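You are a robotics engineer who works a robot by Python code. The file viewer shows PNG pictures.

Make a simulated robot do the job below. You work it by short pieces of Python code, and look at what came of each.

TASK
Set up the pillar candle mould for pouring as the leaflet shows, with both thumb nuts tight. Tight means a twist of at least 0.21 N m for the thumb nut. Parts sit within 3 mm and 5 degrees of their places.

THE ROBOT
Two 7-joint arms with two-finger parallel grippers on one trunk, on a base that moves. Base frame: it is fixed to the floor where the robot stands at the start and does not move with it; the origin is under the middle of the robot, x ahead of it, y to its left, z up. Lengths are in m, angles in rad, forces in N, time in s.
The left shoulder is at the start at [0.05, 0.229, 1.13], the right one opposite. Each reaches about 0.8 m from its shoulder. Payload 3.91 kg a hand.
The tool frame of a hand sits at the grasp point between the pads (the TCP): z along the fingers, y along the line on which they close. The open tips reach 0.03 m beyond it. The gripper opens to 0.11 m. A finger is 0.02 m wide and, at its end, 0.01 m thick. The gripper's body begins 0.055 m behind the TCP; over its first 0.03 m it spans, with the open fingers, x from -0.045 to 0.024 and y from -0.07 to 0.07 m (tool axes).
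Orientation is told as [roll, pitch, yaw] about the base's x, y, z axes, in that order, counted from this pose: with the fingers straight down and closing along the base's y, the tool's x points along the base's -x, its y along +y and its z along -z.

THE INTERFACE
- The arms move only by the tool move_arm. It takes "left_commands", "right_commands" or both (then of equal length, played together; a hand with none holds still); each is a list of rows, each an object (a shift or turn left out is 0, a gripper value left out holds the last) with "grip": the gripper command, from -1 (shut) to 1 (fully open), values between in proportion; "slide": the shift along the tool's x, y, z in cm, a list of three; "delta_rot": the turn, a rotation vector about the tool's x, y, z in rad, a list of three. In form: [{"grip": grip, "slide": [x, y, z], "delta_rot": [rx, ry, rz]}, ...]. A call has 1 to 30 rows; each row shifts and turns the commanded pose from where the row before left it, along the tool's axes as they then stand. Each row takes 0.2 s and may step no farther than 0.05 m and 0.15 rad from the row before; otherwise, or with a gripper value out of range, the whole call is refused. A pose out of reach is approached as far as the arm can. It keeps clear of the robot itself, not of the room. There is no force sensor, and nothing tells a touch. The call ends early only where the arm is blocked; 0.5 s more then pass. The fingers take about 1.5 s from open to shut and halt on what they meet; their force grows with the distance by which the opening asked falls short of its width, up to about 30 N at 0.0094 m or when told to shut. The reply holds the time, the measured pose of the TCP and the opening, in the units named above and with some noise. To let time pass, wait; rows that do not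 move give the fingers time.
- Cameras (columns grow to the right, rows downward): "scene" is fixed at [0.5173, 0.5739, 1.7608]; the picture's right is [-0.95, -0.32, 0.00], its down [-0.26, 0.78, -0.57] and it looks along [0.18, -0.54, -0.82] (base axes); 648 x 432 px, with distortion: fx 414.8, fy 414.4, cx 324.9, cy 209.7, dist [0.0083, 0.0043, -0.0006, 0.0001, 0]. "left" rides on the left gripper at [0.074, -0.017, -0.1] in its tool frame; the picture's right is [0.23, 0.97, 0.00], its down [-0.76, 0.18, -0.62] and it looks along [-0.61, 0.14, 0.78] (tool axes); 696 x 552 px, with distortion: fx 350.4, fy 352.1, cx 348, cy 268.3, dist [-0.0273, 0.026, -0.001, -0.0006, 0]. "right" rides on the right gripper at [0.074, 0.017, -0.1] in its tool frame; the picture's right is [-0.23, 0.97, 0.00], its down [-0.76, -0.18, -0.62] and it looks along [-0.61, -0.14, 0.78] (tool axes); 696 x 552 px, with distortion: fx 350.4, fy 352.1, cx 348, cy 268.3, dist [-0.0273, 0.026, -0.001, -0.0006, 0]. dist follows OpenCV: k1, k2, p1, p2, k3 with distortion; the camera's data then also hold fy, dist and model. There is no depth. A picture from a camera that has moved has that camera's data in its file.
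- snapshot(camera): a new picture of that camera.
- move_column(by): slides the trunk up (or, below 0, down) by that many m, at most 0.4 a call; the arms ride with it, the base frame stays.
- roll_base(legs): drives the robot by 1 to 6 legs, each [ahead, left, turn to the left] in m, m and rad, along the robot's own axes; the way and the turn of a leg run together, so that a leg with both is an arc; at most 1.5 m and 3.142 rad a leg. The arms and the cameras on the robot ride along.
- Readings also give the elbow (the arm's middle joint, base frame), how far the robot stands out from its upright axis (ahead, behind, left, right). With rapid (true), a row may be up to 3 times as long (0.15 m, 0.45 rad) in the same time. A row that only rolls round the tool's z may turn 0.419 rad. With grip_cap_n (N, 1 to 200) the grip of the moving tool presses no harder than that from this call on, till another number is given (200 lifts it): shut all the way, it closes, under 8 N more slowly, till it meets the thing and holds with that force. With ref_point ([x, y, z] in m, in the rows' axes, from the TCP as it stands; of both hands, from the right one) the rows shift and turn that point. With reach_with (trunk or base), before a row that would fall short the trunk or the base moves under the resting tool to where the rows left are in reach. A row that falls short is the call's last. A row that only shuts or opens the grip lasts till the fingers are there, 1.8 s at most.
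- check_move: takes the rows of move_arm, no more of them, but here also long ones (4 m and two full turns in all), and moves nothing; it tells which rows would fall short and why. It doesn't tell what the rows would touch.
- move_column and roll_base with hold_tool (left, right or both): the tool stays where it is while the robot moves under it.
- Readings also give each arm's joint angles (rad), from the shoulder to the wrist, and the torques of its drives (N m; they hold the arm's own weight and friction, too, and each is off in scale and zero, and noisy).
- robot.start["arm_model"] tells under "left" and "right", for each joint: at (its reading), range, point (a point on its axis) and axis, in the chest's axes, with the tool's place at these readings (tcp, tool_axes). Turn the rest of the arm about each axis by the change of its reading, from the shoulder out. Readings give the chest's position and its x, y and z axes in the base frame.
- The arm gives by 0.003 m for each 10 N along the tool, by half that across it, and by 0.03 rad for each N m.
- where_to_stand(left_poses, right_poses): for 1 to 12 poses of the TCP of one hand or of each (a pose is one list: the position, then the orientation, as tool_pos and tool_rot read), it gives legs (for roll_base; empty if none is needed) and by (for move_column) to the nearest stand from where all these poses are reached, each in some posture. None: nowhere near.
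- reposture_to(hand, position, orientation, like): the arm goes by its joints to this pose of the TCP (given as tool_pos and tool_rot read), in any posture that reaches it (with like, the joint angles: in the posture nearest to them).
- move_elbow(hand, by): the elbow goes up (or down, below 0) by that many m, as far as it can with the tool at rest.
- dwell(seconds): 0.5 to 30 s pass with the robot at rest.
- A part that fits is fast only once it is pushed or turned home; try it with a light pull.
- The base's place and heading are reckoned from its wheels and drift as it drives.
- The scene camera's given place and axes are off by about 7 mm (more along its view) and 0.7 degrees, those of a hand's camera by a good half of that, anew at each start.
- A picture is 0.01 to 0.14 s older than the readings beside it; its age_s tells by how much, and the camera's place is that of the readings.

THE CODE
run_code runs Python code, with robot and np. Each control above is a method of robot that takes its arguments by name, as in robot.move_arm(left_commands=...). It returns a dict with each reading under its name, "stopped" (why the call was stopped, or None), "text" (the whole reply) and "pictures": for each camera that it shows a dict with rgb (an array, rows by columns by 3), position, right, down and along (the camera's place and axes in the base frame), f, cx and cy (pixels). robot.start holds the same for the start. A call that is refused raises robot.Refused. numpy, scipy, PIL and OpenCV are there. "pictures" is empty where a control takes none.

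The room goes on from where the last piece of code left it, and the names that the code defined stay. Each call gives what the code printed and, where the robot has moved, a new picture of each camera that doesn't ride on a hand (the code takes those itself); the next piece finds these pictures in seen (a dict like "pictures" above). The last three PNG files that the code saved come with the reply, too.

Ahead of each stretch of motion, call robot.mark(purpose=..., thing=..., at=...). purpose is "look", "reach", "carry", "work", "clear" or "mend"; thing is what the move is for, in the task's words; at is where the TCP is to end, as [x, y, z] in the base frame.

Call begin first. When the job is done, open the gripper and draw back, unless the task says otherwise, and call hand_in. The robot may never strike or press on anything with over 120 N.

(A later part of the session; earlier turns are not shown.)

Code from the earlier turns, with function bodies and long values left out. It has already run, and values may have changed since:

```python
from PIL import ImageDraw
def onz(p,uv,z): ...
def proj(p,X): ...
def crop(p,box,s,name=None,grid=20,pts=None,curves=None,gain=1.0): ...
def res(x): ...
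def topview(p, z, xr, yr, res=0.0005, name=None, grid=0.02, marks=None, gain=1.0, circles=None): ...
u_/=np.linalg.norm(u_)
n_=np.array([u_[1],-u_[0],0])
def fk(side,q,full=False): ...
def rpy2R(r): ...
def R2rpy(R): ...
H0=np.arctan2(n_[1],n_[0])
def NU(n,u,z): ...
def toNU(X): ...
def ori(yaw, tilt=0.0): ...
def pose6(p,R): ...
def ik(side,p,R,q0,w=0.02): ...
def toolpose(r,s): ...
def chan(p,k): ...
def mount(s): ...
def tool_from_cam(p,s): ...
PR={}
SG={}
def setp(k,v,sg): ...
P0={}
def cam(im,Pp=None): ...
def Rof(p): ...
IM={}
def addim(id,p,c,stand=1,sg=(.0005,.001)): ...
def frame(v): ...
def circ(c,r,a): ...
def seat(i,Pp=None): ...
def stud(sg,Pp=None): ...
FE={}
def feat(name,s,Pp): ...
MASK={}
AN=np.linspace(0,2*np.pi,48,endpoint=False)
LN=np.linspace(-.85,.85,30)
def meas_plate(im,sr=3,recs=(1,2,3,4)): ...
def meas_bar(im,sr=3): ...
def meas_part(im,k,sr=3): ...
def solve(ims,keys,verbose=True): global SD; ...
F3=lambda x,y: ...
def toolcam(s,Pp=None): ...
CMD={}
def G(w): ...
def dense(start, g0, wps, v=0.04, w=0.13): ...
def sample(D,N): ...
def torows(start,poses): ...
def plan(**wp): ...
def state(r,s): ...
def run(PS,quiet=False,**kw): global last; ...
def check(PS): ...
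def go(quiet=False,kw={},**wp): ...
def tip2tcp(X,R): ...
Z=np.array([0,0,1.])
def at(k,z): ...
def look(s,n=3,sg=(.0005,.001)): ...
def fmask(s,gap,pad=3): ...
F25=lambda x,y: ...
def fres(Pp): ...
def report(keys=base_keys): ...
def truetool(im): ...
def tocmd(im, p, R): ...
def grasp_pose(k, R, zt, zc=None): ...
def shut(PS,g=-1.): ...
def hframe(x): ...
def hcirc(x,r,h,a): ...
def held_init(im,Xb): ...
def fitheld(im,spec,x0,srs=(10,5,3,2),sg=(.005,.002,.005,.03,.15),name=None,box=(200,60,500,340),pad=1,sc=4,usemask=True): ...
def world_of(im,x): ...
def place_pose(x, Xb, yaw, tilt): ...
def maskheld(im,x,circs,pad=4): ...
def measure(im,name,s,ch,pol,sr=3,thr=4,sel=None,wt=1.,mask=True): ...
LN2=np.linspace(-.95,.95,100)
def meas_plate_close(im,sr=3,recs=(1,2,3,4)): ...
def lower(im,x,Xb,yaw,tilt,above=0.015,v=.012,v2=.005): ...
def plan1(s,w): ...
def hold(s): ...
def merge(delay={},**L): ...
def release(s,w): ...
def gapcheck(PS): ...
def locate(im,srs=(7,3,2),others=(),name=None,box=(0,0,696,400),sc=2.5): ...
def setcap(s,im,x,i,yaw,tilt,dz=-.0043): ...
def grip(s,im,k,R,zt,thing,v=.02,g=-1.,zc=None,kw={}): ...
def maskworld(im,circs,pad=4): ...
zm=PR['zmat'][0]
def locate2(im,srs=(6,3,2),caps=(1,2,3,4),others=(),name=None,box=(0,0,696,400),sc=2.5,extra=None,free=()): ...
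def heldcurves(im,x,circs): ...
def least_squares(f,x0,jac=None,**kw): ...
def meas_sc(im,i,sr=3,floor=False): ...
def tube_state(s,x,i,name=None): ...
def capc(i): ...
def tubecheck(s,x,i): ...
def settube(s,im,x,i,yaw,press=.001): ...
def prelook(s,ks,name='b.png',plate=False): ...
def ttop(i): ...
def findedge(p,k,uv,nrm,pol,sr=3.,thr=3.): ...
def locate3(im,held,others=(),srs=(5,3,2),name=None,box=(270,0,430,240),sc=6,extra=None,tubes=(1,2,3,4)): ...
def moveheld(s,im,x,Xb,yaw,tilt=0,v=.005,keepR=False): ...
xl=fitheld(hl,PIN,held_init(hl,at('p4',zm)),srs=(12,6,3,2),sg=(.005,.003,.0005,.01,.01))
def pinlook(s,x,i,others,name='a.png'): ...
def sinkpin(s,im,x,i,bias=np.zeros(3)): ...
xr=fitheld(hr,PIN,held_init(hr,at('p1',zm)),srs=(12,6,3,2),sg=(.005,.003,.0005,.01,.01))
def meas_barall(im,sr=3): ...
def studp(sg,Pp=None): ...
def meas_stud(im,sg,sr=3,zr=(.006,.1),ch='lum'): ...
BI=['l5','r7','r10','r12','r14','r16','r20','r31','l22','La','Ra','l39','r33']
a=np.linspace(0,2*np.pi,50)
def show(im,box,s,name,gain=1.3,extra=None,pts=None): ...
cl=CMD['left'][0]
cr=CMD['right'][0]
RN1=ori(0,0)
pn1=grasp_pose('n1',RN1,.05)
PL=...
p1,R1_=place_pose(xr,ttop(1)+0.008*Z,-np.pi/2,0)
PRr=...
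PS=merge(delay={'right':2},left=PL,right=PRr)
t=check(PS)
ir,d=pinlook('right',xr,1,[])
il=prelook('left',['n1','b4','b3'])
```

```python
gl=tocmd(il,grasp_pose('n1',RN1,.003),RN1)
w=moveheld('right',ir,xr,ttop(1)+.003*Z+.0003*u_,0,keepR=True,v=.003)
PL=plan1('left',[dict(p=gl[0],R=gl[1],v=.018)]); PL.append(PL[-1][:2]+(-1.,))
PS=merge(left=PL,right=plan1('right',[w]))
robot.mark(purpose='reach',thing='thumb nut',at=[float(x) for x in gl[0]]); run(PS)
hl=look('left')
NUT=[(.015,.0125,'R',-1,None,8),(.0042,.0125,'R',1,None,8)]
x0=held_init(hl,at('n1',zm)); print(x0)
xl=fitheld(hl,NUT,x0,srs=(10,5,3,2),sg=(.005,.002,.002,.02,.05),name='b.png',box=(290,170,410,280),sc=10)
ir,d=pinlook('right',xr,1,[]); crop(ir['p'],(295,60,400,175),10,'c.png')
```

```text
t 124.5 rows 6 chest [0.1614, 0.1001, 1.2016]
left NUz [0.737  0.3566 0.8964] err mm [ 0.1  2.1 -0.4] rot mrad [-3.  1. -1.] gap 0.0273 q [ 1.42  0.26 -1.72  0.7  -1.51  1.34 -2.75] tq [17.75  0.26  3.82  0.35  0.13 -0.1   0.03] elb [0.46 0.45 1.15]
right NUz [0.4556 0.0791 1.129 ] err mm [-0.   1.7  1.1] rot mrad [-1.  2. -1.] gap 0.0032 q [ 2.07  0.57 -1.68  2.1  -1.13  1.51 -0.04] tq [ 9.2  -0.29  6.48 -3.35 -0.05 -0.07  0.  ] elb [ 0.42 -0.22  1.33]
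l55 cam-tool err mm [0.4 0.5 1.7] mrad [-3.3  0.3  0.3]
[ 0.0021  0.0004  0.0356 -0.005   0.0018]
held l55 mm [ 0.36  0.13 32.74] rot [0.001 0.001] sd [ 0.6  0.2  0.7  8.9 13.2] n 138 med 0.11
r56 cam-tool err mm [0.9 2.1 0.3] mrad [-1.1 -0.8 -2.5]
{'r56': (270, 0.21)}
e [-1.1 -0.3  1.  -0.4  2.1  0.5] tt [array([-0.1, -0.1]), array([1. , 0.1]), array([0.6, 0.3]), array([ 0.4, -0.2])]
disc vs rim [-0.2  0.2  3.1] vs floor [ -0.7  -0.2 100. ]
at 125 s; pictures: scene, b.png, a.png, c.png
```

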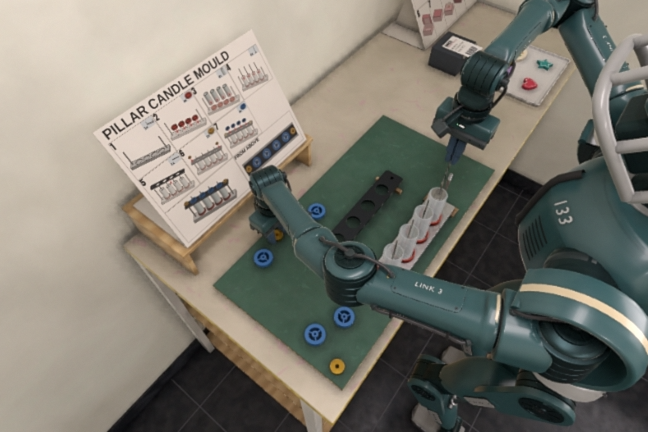

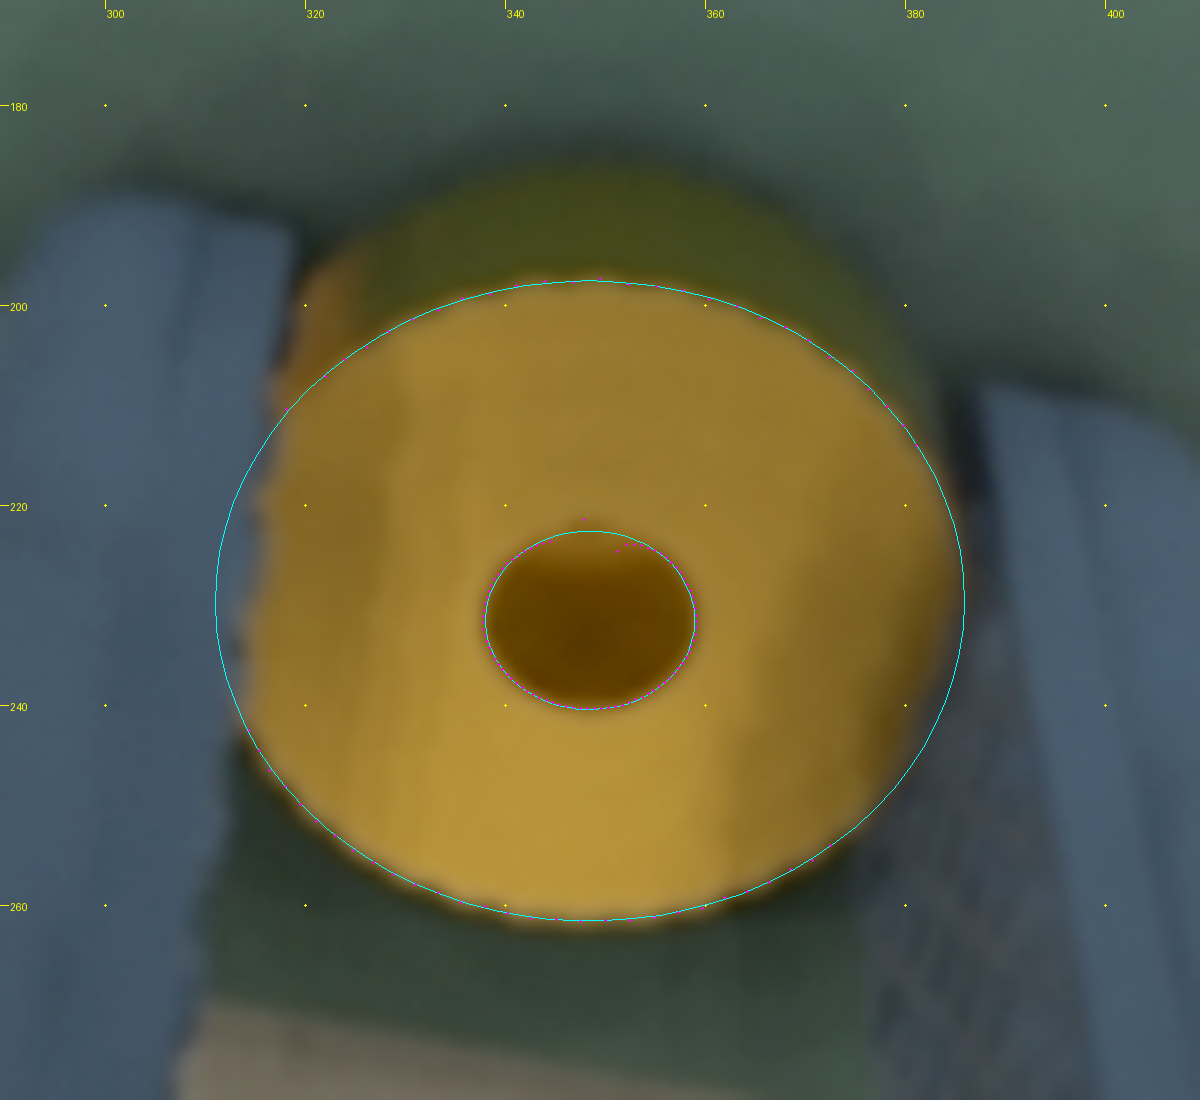

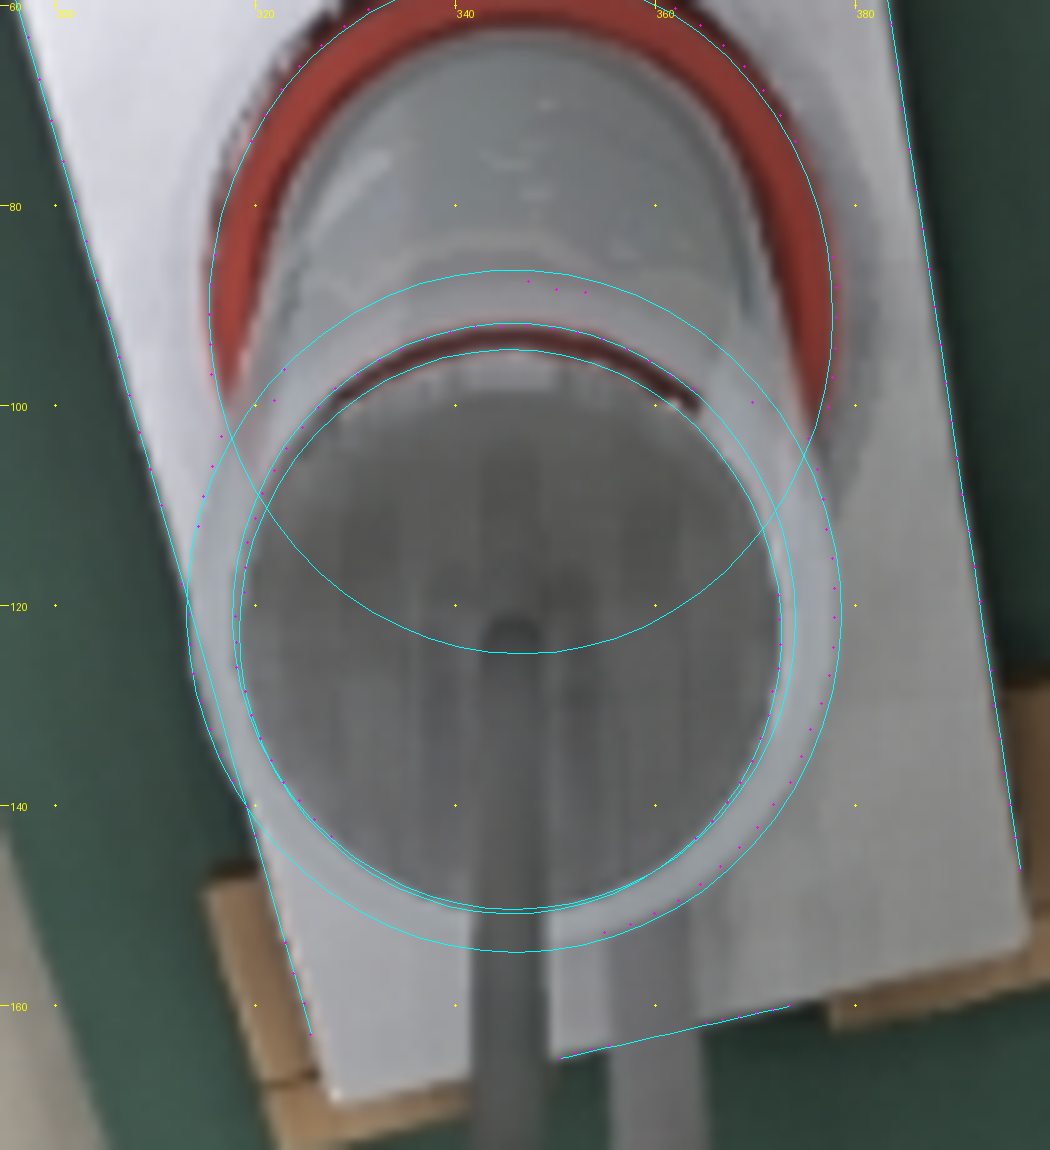

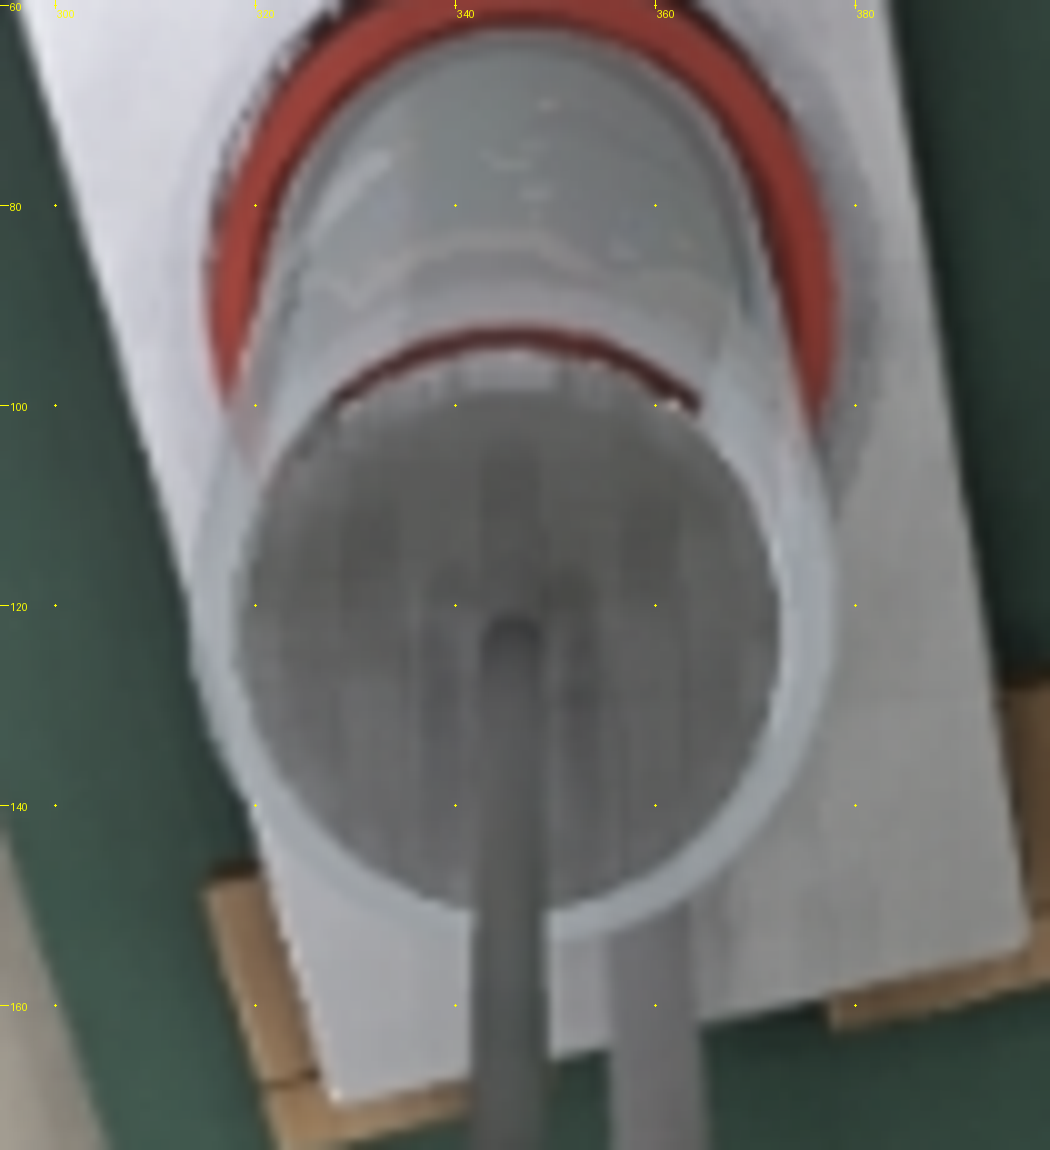

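```python
sinkpin('right',ir,xr,1,-.0003*n_)
ir,d=pinlook('right',xr,1,[]); crop(ir['p'],(200,0,500,340),3,'a.png')
print(toNU(frame(PR['bar'])[0]),toNU(frame(PR['plate'])[0]),toNU(studp(1)),toNU(studp(-1)))
qt=toolcam('left'); M=fmask('left',.028)
pts=[studp(1)+.135*Z,studp(1)+.09*Z,studp(1),studp(1)+.135*Z-.05*u_,seat(3)+.135*Z]
for n,u,z,yw in [(.50,.46,1.09,0),(.47,.46,1.09,np.pi),(.49,.45,1.09,3.4),(.52,.45,1.10,3.6),(.48,.47,1.10,2.9),(.56,.45,1.10,3.14)]:
    R=ori(yw); uv=proj(qt,(np.array(pts)-NU(n,u,z))@R)
    print((n,u,z,yw),[tuple(x) for x in uv.round().astype(int).tolist()],[int(M[int(np.clip(v,0,551)),int(np.clip(a,0,695))]) for a,v in uv])
```

```text
t 126.9 rows 11 chest [0.1612, 0.1003, 1.2013]
right NUz [0.4559 0.0773 1.031 ] err mm [ 0.1 -0.1  3.4] rot mrad [ 0.  1. -0.] gap 0.0032 q [ 1.9   0.56 -1.84  2.17 -1.39  1.34  0.04] tq [ 7.72 -0.27  4.25 -1.85 -0.32 -0.01 -0.03] elb [ 0.45 -0.21  1.29]
r57 cam-tool err mm [0.2 1.6 2.7] mrad [ 1.2  0.5 -3.1]
{'r57': (208, 0.26)}
e [-0.3 -0.4 -0.2  0.2  0.8  0.5] tt [array([-0.1, -0.4]), array([1. , 0.1]), array([0.6, 0.3]), array([ 0.4, -0.2])]
disc vs rim [  0.1   0.7 -96. ] vs floor [-0.3  0.   0.8]
[0.6036 0.1778 0.8815] [0.4558 0.1781 0.8812] [0.4559 0.3283 0.8812] [0.4558 0.0278 0.8812]
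(0.5, 0.46, 1.09, 0) [(44, -5), (109, -5), (179, -5), (-139, -69), (-641, -278)] [0, 0, 0, 0, 0]
(0.47, 0.46, 1.09, 3.141592653589793) [(555, 247), (525, 210), (486, 161), (626, 262), (717, 282)] [0, 0, 0, 0, 0]
(0.49, 0.45, 1.09, 3.4) [(482, 300), (465, 260), (441, 204), (535, 324), (597, 352)] [0, 0, 0, 0, 0]
(0.52, 0.45, 1.1, 3.6) [(417, 328), (409, 289), (398, 233), (458, 354), (506, 384)] [1, 1, 1, 1, 1]
(0.48, 0.47, 1.1, 2.9) [(589, 208), (554, 176), (508, 134), (676, 207), (804, 204)] [0, 0, 0, 0, 0]
(0.56, 0.45, 1.1, 3.14) [(470, 330), (456, 291), (436, 235), (527, 340), (600, 352)] [1, 1, 1, 0, 0]
at 127 s; pictures: scene, a.png
```

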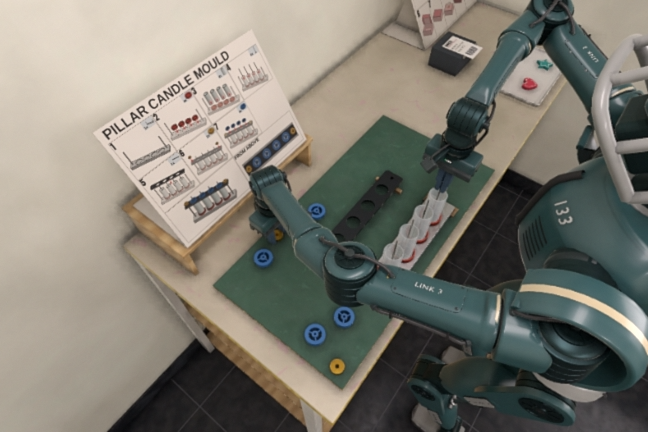

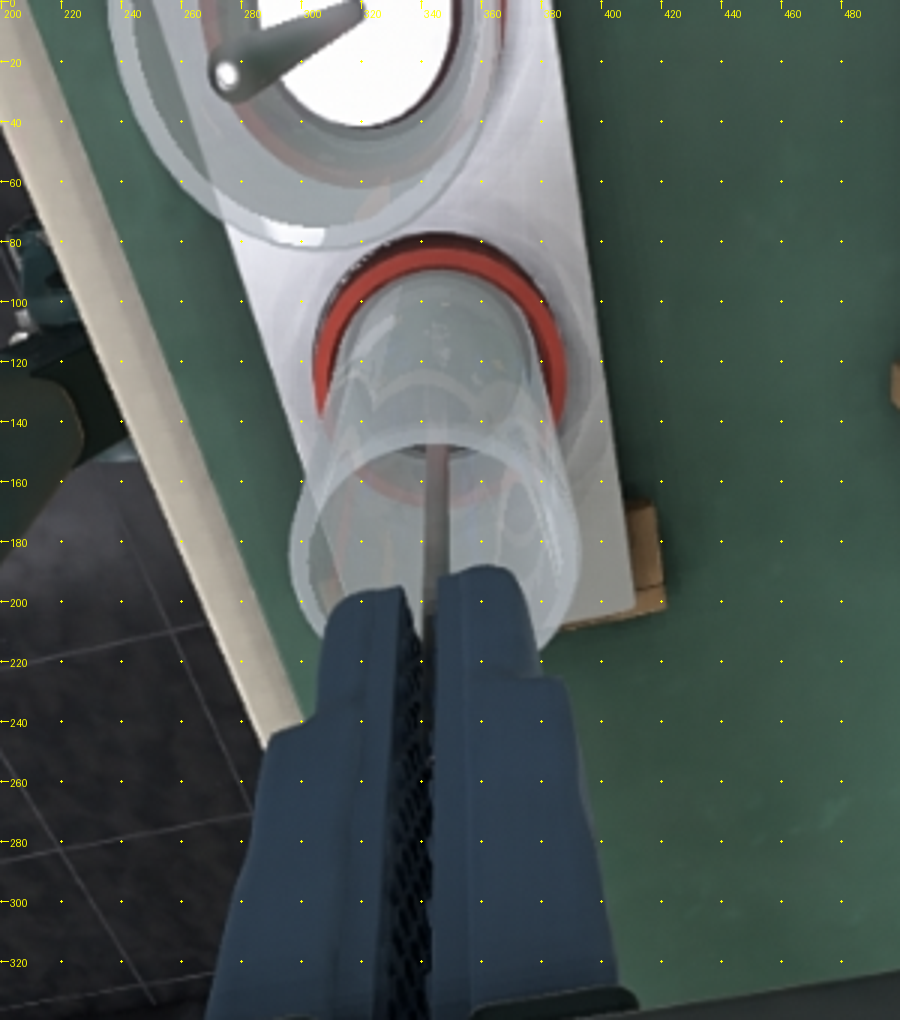

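```python
cl=CMD['left'][0]; cr=CMD['right'][0]
robot.mark(purpose='clear',thing='wick pin',at=[float(x) for x in cr+.05*Z])
PRr=plan1('right',[dict(p=cr+.002*Z,v=.004)]); PRr.append(PRr[-1][:2]+(G(.022),)); run({'right':PRr},quiet=True); cr=CMD['right'][0]
pw=NU(.46,.46,1.09)
PL=plan1('left',[dict(p=cl+.06*Z,b=.03),dict(p=NU(.60,.47,1.05),R=ori(1.5),b=.06),dict(p=pw,R=ori(3.1))])
bo,bn,bu=frame(PR['bar']); RB=ori(-np.pi/2+(PR['bar'][3]-H0))
pb=tip2tcp(bo+.045*Z,RB)
PRr=plan1('right',[dict(p=cr+.062*Z,b=.02),dict(p=NU(.56,.12,1.09),g=G(.06),b=.04),dict(p=pb+.06*Z,R=RB,g=G(.074),b=.04),dict(p=pb,v=.025)])
PS=merge(delay={'right':max(0,len(PL)-len(PRr)-4)},left=PL,right=PRr)
gapcheck(PS); t=check(PS); print([toNU(x[0]).round(3) for x in PS['right']]); assert 'every row' in t
robot.mark(purpose='reach',thing='clamp bar',at=[float(x) for x in pb]); run(PS)
ir=look('right'); ir['mask']=fmask('right',ir['gap'])
for sr in(6,3,2):
    meas_barall(ir,sr); meas_part(ir,'b3',sr); meas_plate_close(ir,sr,recs=()); solve([ir['id']],[],verbose=sr==2)
print(PR['e_'+ir['id']]); show(ir,(0,0,696,400),2.5,'a.png')
il=look('left'); crop(il['p'],(0,0,696,400),2.5,'b.png')
```

```text
hand gap min 0.146 at 18 of 27
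27 rows: every row is in reach
[array([0.456, 0.077, 1.03 ]), array([0.456, 0.077, 1.03 ]), array([0.456, 0.077, 1.03 ]), array([0.456, 0.077, 1.03 ]), array([0.456, 0.077, 1.03 ]), array([0.456, 0.077, 1.03 ]), array([0.456, 0.077, 1.03 ]), array([0.456, 0.077, 1.03 ]), array([0.456, 0.077, 1.03 ]), array([0.456, 0.077, 1.03 ]), array([0.456, 0.077, 1.03 ]), array([0.456, 0.077, 1.03 ]), array([0.456, 0.077, 1.039]), array([0.456, 0.077, 1.069]), array([0.478, 0.086, 1.091]), array([0.514, 0.101, 1.091]), array([0.548, 0.117, 1.086]), array([0.574, 0.139, 1.066]), array([0.59 , 0.16 , 1.039]), array([0.601, 0.175, 1.008]), array([0.604, 0.178, 0.981]), array([0.604, 0.178, 0.963]), array([0.604, 0.178, 0.957]), array([0.604, 0.178, 0.957]), array([0.604, 0.178, 0.957]), array([0.604, 0.178, 0.957]), array([0.604, 0.178, 0.957])]
t 133.5 rows 27 chest [0.1606, 0.1005, 1.2013]
left NUz [0.4593 0.462  1.0897] err mm [-0.7  2.  -0.3] rot mrad [-1. -2. -1.] gap 0.0269 q [ 1.96  1.28 -1.72  2.17 -1.36  1.69  0.81] tq [ 8.21 -1.99  5.85 -0.2   0.04 -0.04 -0.05] elb [0.25 0.68 1.24]
right NUz [0.6048 0.178  0.9571] err mm [1.1 0.3 0.6] rot mrad [ 4. -0. -3.] gap 0.0733 q [ 1.68  0.13 -1.9   1.37 -1.4   1.28 -0.33] tq [13.34  0.91  7.11 -1.46 -0.06 -0.04  0.  ] elb [ 0.49 -0.09  1.23]
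r58 cam-tool err mm [-0.5  0.3  0.3] mrad [ 3.2  0.6 -3.7]
{'r58': (144, 0.1)}
[ 0.0009  0.      0.0003  0.0001 -0.0001  0.0002]
l59 cam-tool err mm [-1.3  1.6 -0.4] mrad [-0.1 -0.8 -1.7]
at 134 s; pictures: scene, a.png, b.png
```

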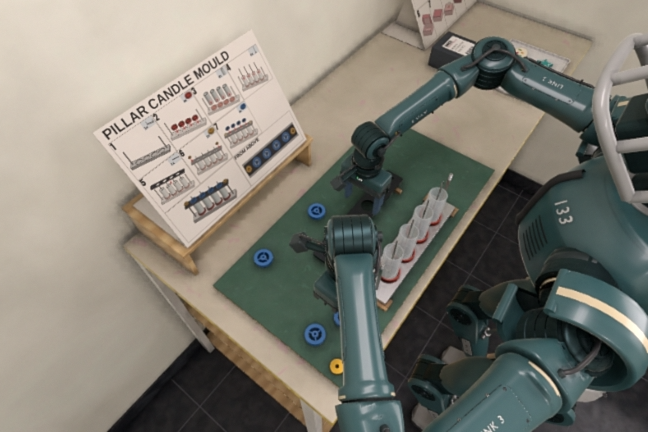

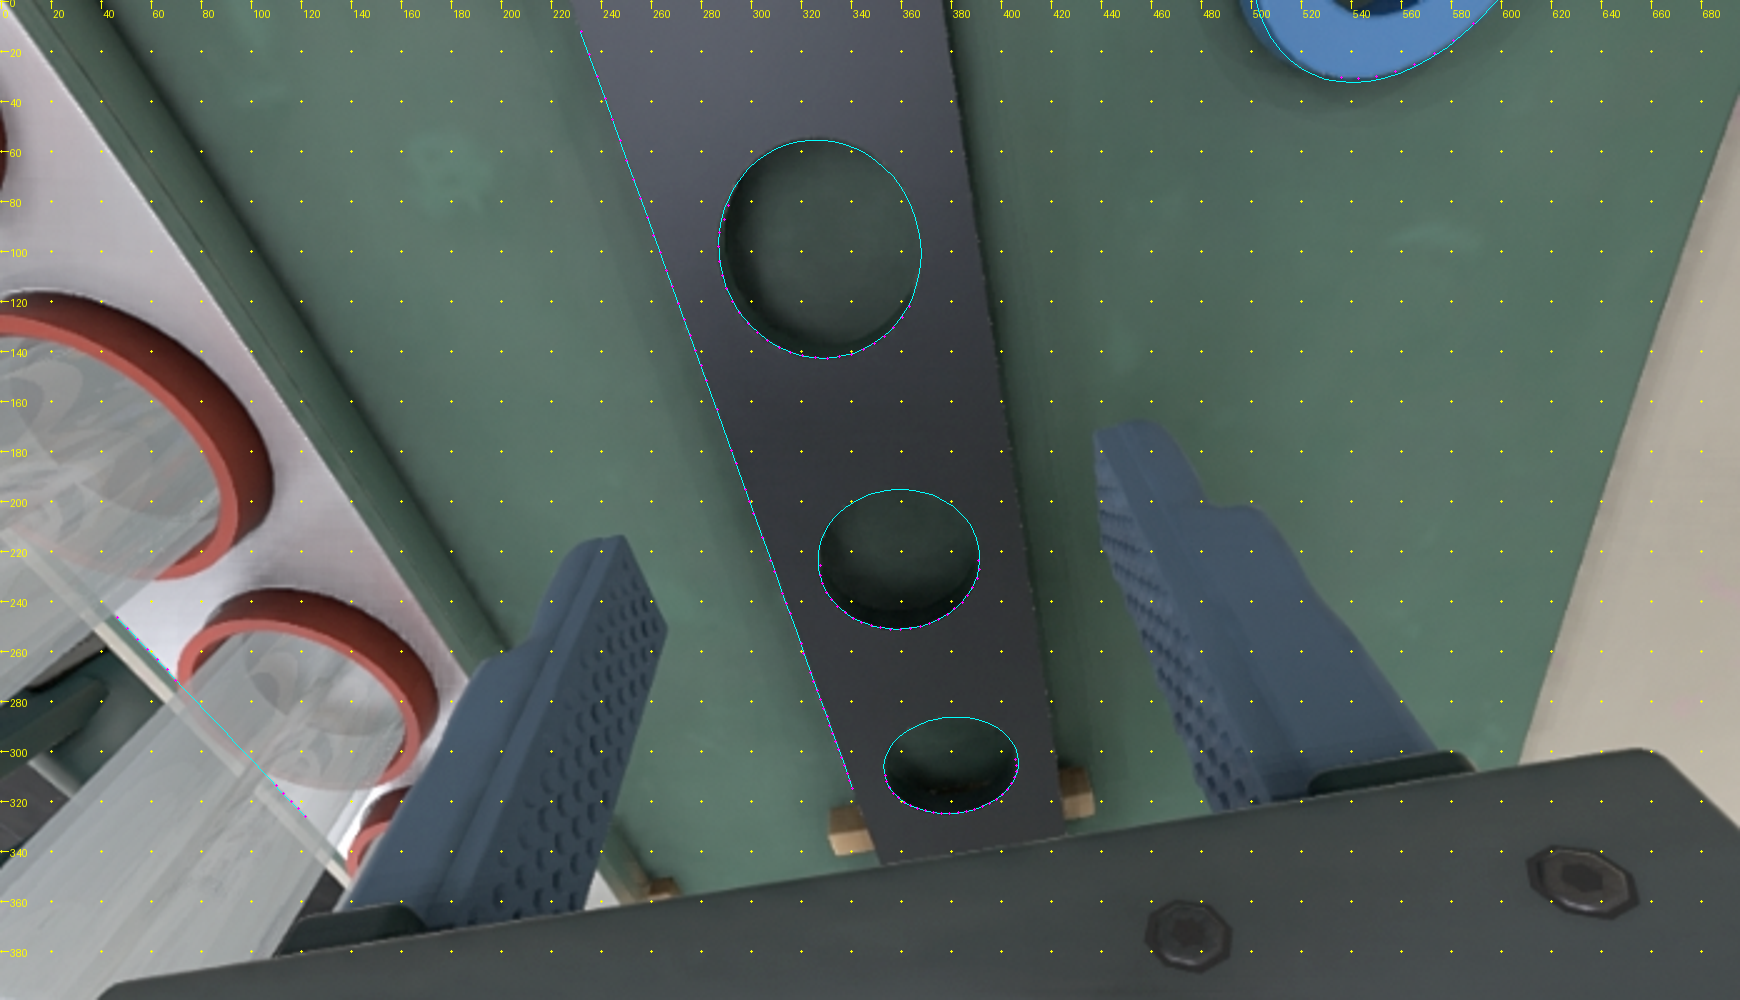

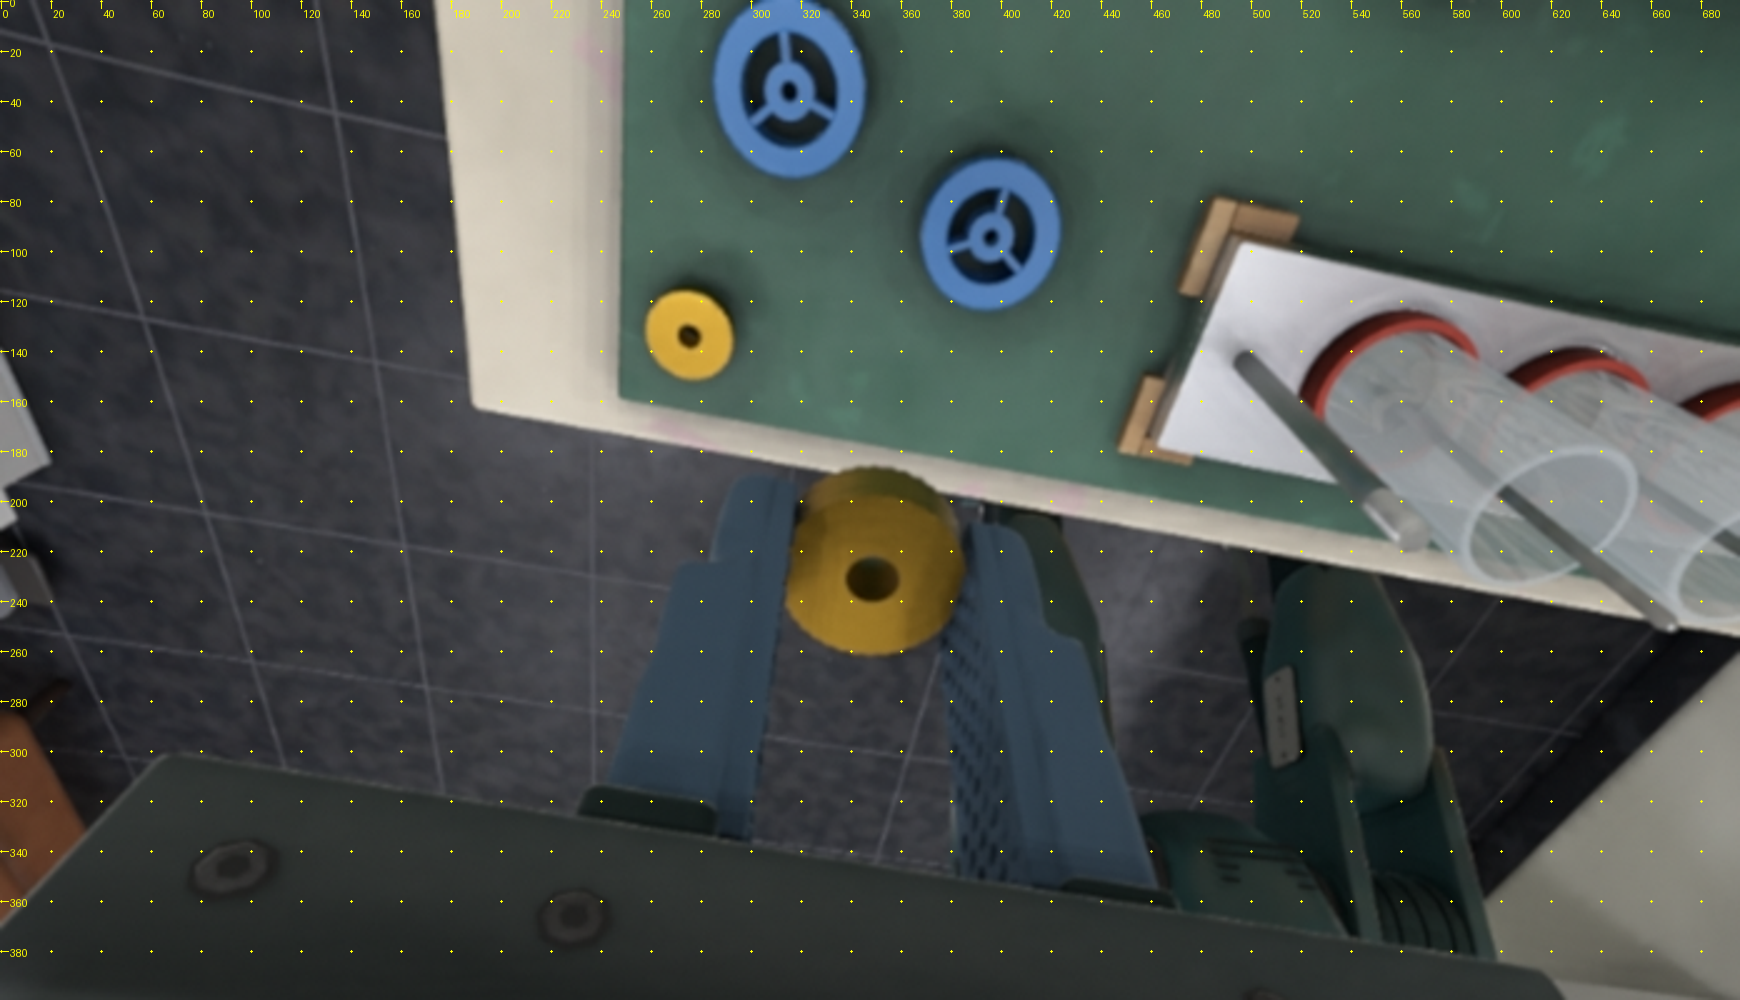

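```python
# landmarks: lines along u
setp('lt',[0.366,0,0.857],[.005,.01,.004]); setp('lmn',[0.386,0,zm],[.01,.01,.002]); setp('lmf',[0.76,0,zm],[.01,.01,.002])
for k in('lt','lmn','lmf'):
    FE[k+':x']=(lambda s,Pp,k=k: (Pp[k][0]+Pp[k][1]*(s-.178))[:,None]*n_+s[:,None]*u_+Pp[k][2]*Z)
q=cam(IM['Ra']); print(toNU(onz(q,(205,59),zm)),toNU(onz(q,(292,290),zm)),toNU(onz(q,(100,66),.857)))
def meas_lines(im,sr=3,ks=('lt','lmn','lmf')):
    for k in ks:
        s=np.linspace(-.16,.53,140)
        # 'measure' takes outward as tangent x z = +n
        measure(im,k+':x',s,'lum',{'lt':1,'lmn':-1,'lmf':1}[k],sr,12)
PR['lmn'][0]=P0['lmn'][0]=toNU(onz(q,(205,59),zm))[0]; PR['lmf'][0]=P0['lmf'][0]=toNU(onz(q,(292,290),zm))[0]
LI=['r7','r12','r16','r25','r29','r33','r42','r45','r46','r53','r56','r57','r58','l22','l39','l47','l8','l54','l1','r10']
il['mask']=fmask('left',il['gap']); maskheld(il,xl,[(.015,0),(.015,.0125)],3)
LI.append(il['id'])
locate3(il,xl,others=['b1','b2','n2'],tubes=(4,3))
for sr in(3,2): meas_stud(il,1,sr); solve([il['id']],[])
for sr in (6,3,2):
    for id in LI: meas_lines(IM[id],sr)
    solve(LI,['lt','lmn','lmf'],verbose=sr==2)
report(['lt','lmn','lmf'])
show(il,(200,0,696,280),3.5,'a.png',gain=1.1,extra=[circ(studp(1)+.123*Z,.004,a)]); show(IM['r45'],(0,0,696,400),2.3,'b.png')
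p,R=tocmd(ir,tip2tcp(bo-.0135*Z,RB),RB); print(toNU(p-CMD['right'][0]))
robot.mark(purpose='reach',thing='clamp bar',at=[float(x) for x in p])
run(shut(plan(right=[dict(p=p,R=R,v=.02)])))
hr=look('right'); crop(hr['p'],(100,0,600,380),3,'c.png',gain=1.5)
```

```text
[ 0.3925 -0.1868  0.8629] [ 0.7677 -0.1906  0.8629] [ 0.3763 -0.3178  0.857 ]
{'l59': (313, 0.19)}
e [ 0.3 -0.1 -0.7 -0.8 -0.2 -1.1] tt [array([-0.1, -0.4]), array([1. , 0.1]), array([ 0.2, -1.8]), array([ 0.4, -2.2])]
{'l59': (368, 0.19)}
{'l59': (367, 0.19)}
{'r7': (328, 0.13), 'r12': (357, 0.11), 'r16': (297, 0.12), 'r25': (260, 0.12), 'r29': (271, 0.13), 'r33': (271, 0.11), 'r42': (441, 0.14), 'r45': (504, 0.17), 'r46': (291, 0.19), 'r53': (385, 0.15), 'r56': (376, 0.15), 'r57': (273, 0.2), 'r58': (181, 0.11), 'l22': (338, 0.1), 'l39': (574, 0.16), 'l47': (408, 0.17), 'l8': (351, 0.08), 'l54': (112, 0.08), 'l1': (181, 0.08), 'r10': (149, 0.1), 'l59': (516, 0.18)}
lt [0.3708 0.0008 0.848 ] [0.0001 0.0003 0.0002]
lmn [0.391  0.001  0.8603] [0.0001 0.0002 0.0002]
lmf [ 0.7709 -0.0013  0.8605] [0.0002 0.0002 0.0003]
[-0.0004 -0.0006 -0.0588]
t 135.9 rows 6 chest [0.1606, 0.1005, 1.2013]
right NUz [0.6024 0.1776 0.8987] err mm [-0.9  0.4  1. ] rot mrad [-0. -3.  3.] gap 0.0555 q [ 1.57  0.1  -1.96  1.31 -1.47  1.2  -0.34] tq [13.42  0.26  7.05 -0.89 -0.12 -0.28  0.03] elb [ 0.49 -0.08  1.2 ]
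r60 cam-tool err mm [0.  0.3 0.6] mrad [-1.4 -2.2  0.9]
at 136 s; pictures: scene, a.png, b.png, c.png
```

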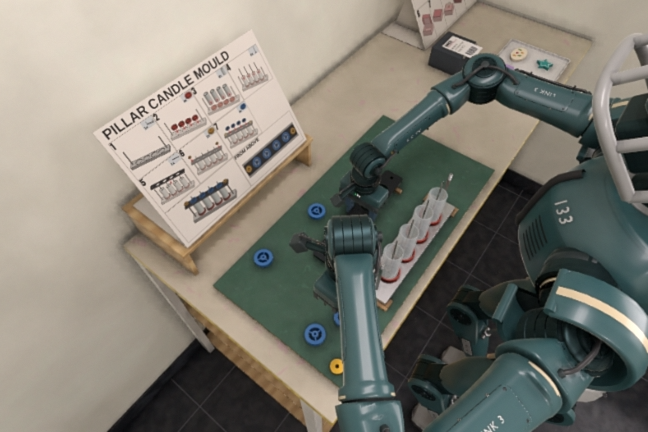

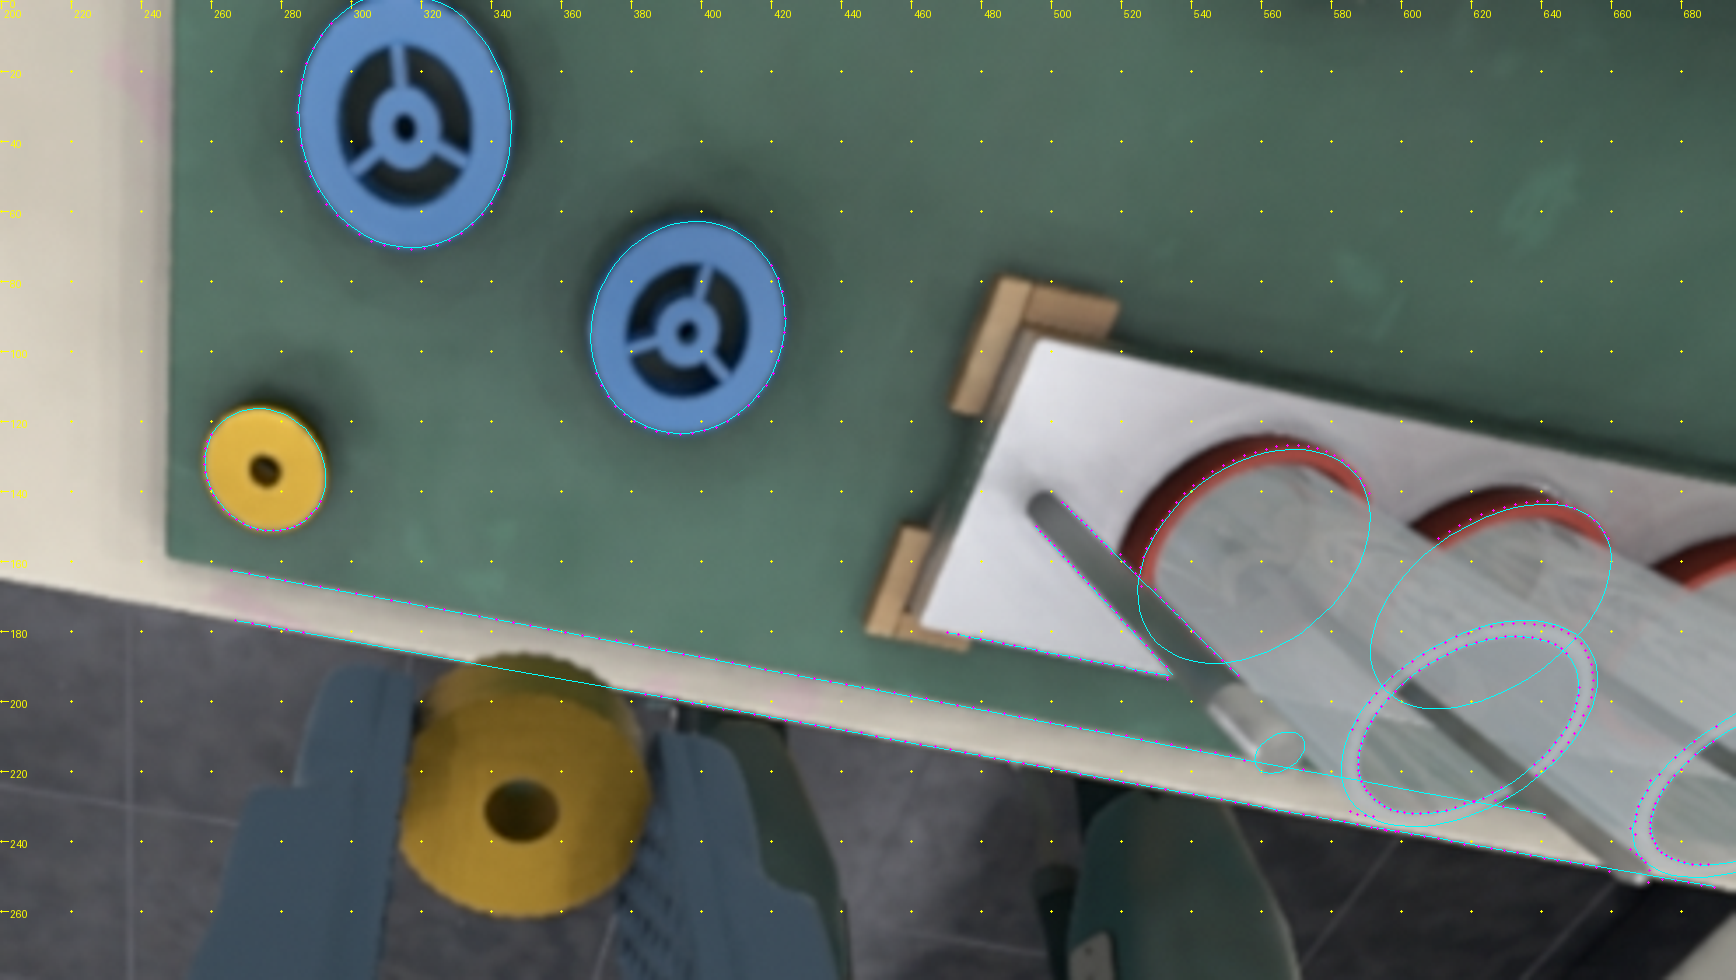

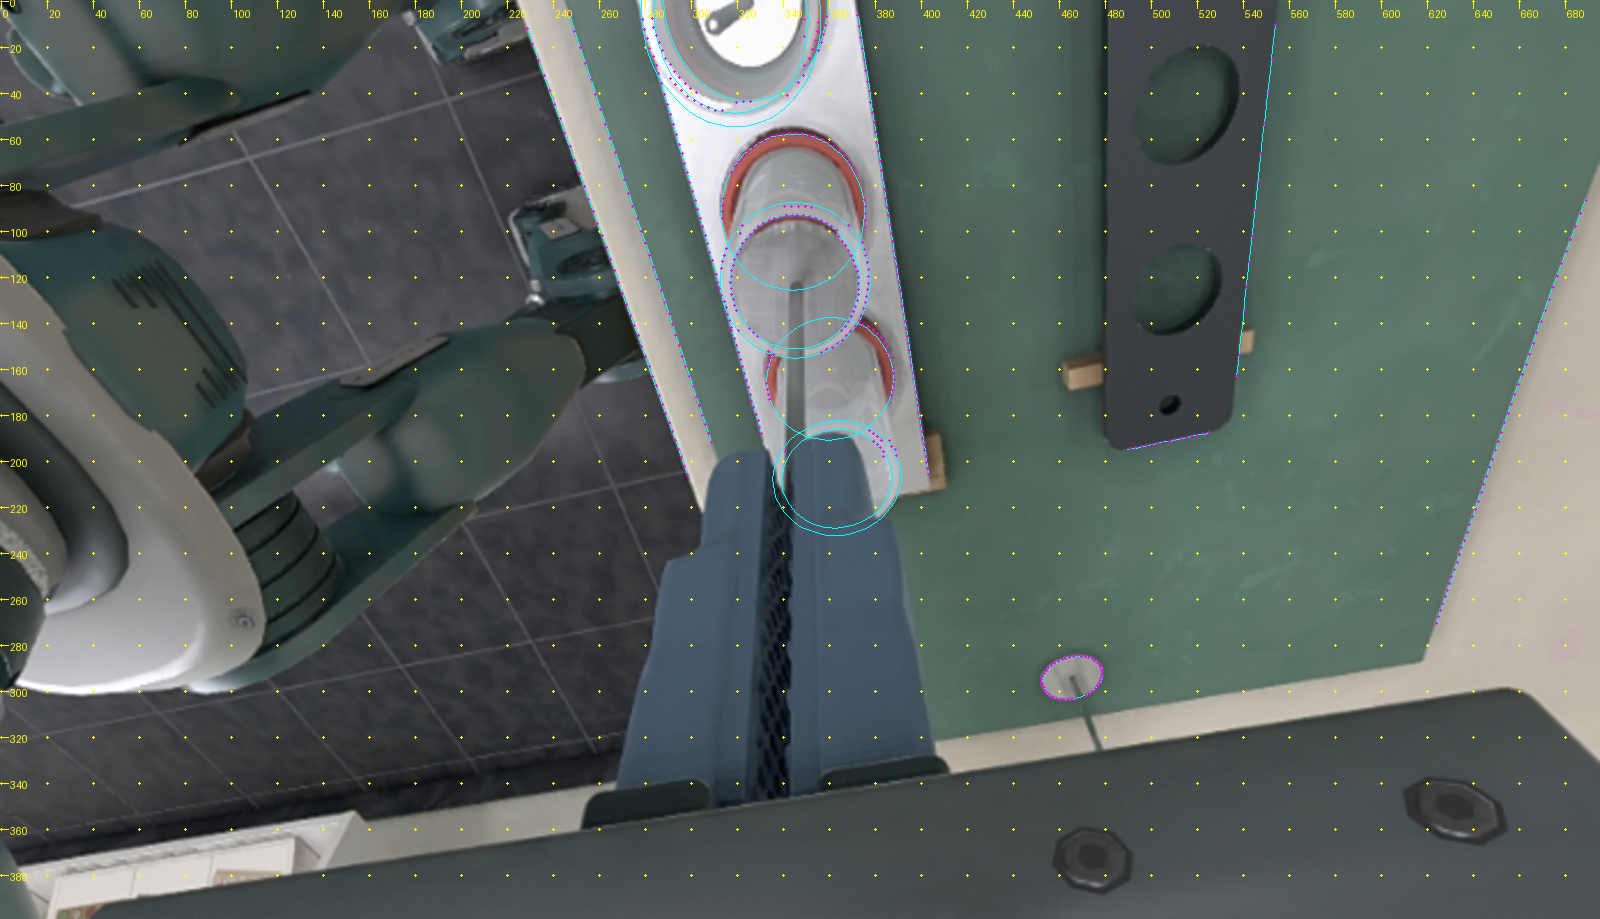

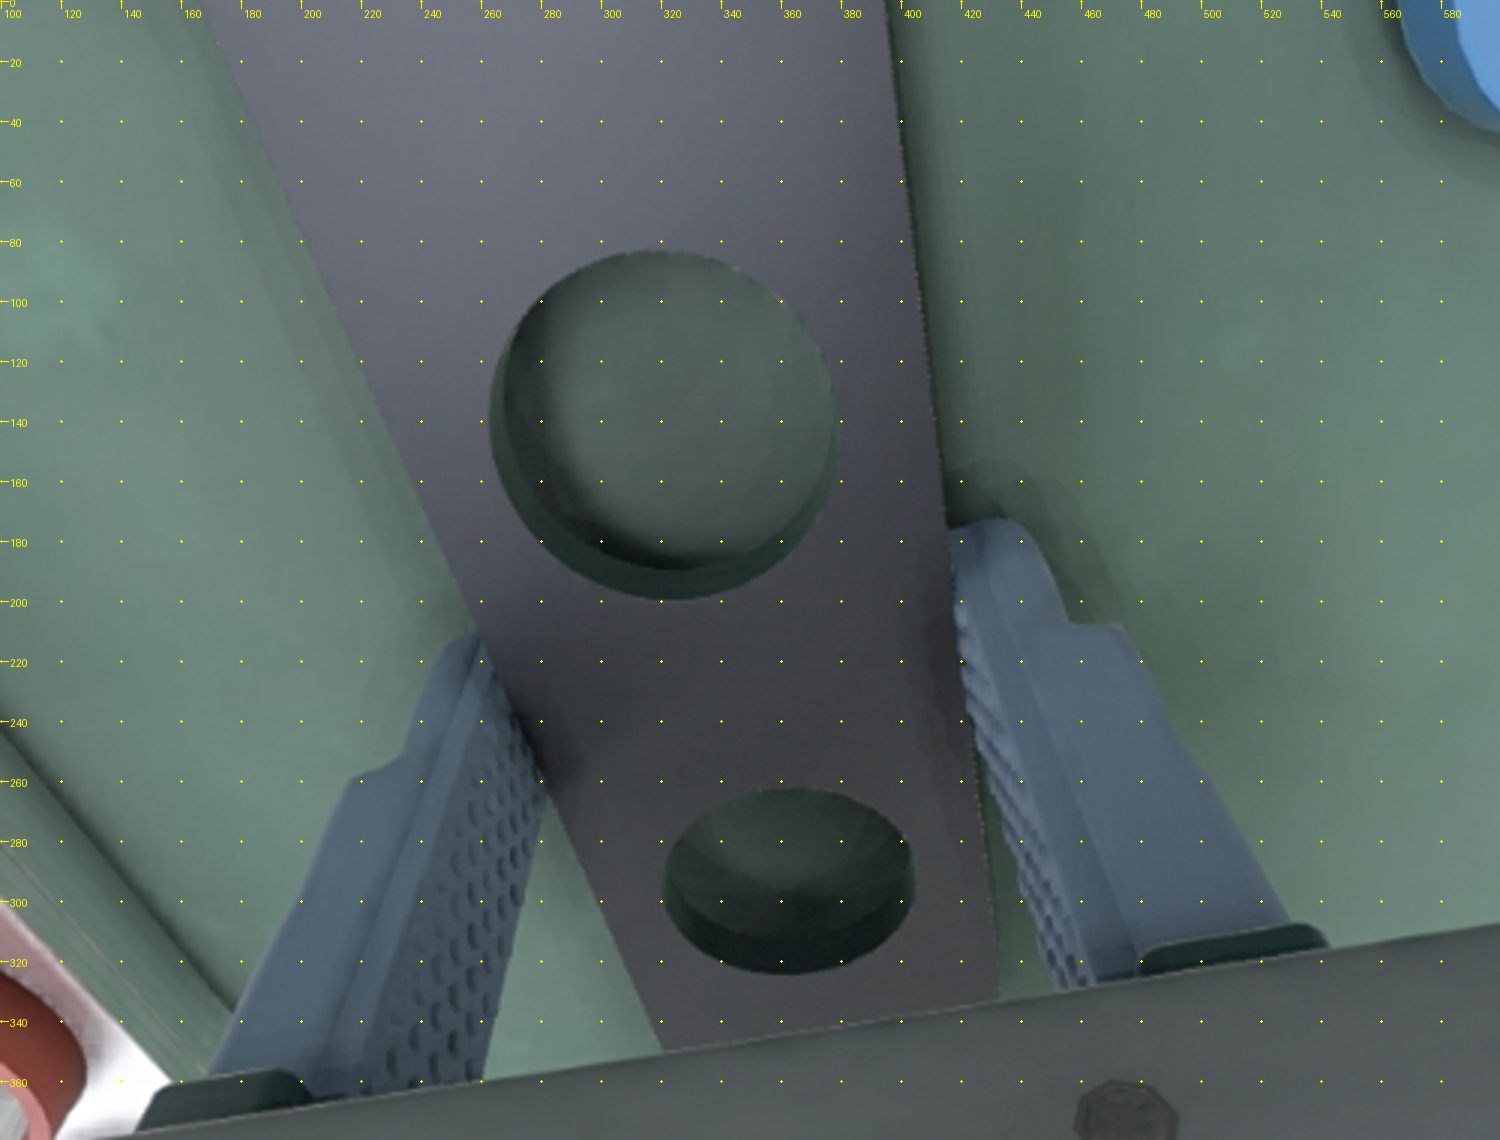

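```python
TI=['l39','l40','l41','r42','r45','r46','l47','l50','l51','l52','r53','r56','r57','l59']
SG['ttd']=np.array([.003,.001])
for i in range(1,5): P0[f'tt{i}']=np.zeros(2); P0[f'sc{i}']=np.zeros(2)
for id in TI:
    for k in list(IM[id]['obs']):
        if k.endswith('top2'): IM[id]['obs'].pop(k)
solve(TI,['ttd']+[f'tt{i}' for i in range(1,5)]); report(['ttd']+[f'tt{i}' for i in range(1,5)])
print([(toNU(np.r_[PR[f'tt{i}'],0])[:2]*1e3).round(1) for i in range(1,5)],PR['e_l59'])
a=np.linspace(0,2*np.pi,50)
show(IM['l59'],(480,110,696,270),8,'a.png',gain=1.1,extra=[circ(studp(1)+z*Z,.004,a) for z in (.123,.106,0)]+[np.array([seat(4),seat(4)+.147*Z])])
```

```text
{'l39': (541, 0.16), 'l40': (275, 0.17), 'l41': (203, 0.14), 'r42': (407, 0.12), 'r45': (468, 0.15), 'r46': (265, 0.15), 'l47': (383, 0.12), 'l50': (241, 0.14), 'l51': (277, 0.15), 'l52': (190, 0.24), 'r53': (361, 0.14), 'r56': (352, 0.15), 'r57': (247, 0.18), 'l59': (476, 0.25)}
ttd [0.0975 0.019 ] [0.0001 0.    ]
tt1 [-0.0001 -0.0002] [0.0001 0.0001]
tt2 [ 0.0011 -0.0004] [0.     0.0001]
tt3 [0.0006 0.0001] [0.     0.0001]
tt4 [ 0.0006 -0.0002] [0.0001 0.0001]
[array([-0. , -0.2]), array([ 1.1, -0. ]), array([0.6, 0.3]), array([ 0.7, -0. ])] [ 0.0003 -0.0001 -0.0017  0.0003  0.0008 -0.0007]
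at 136 s; pictures: a.png
```

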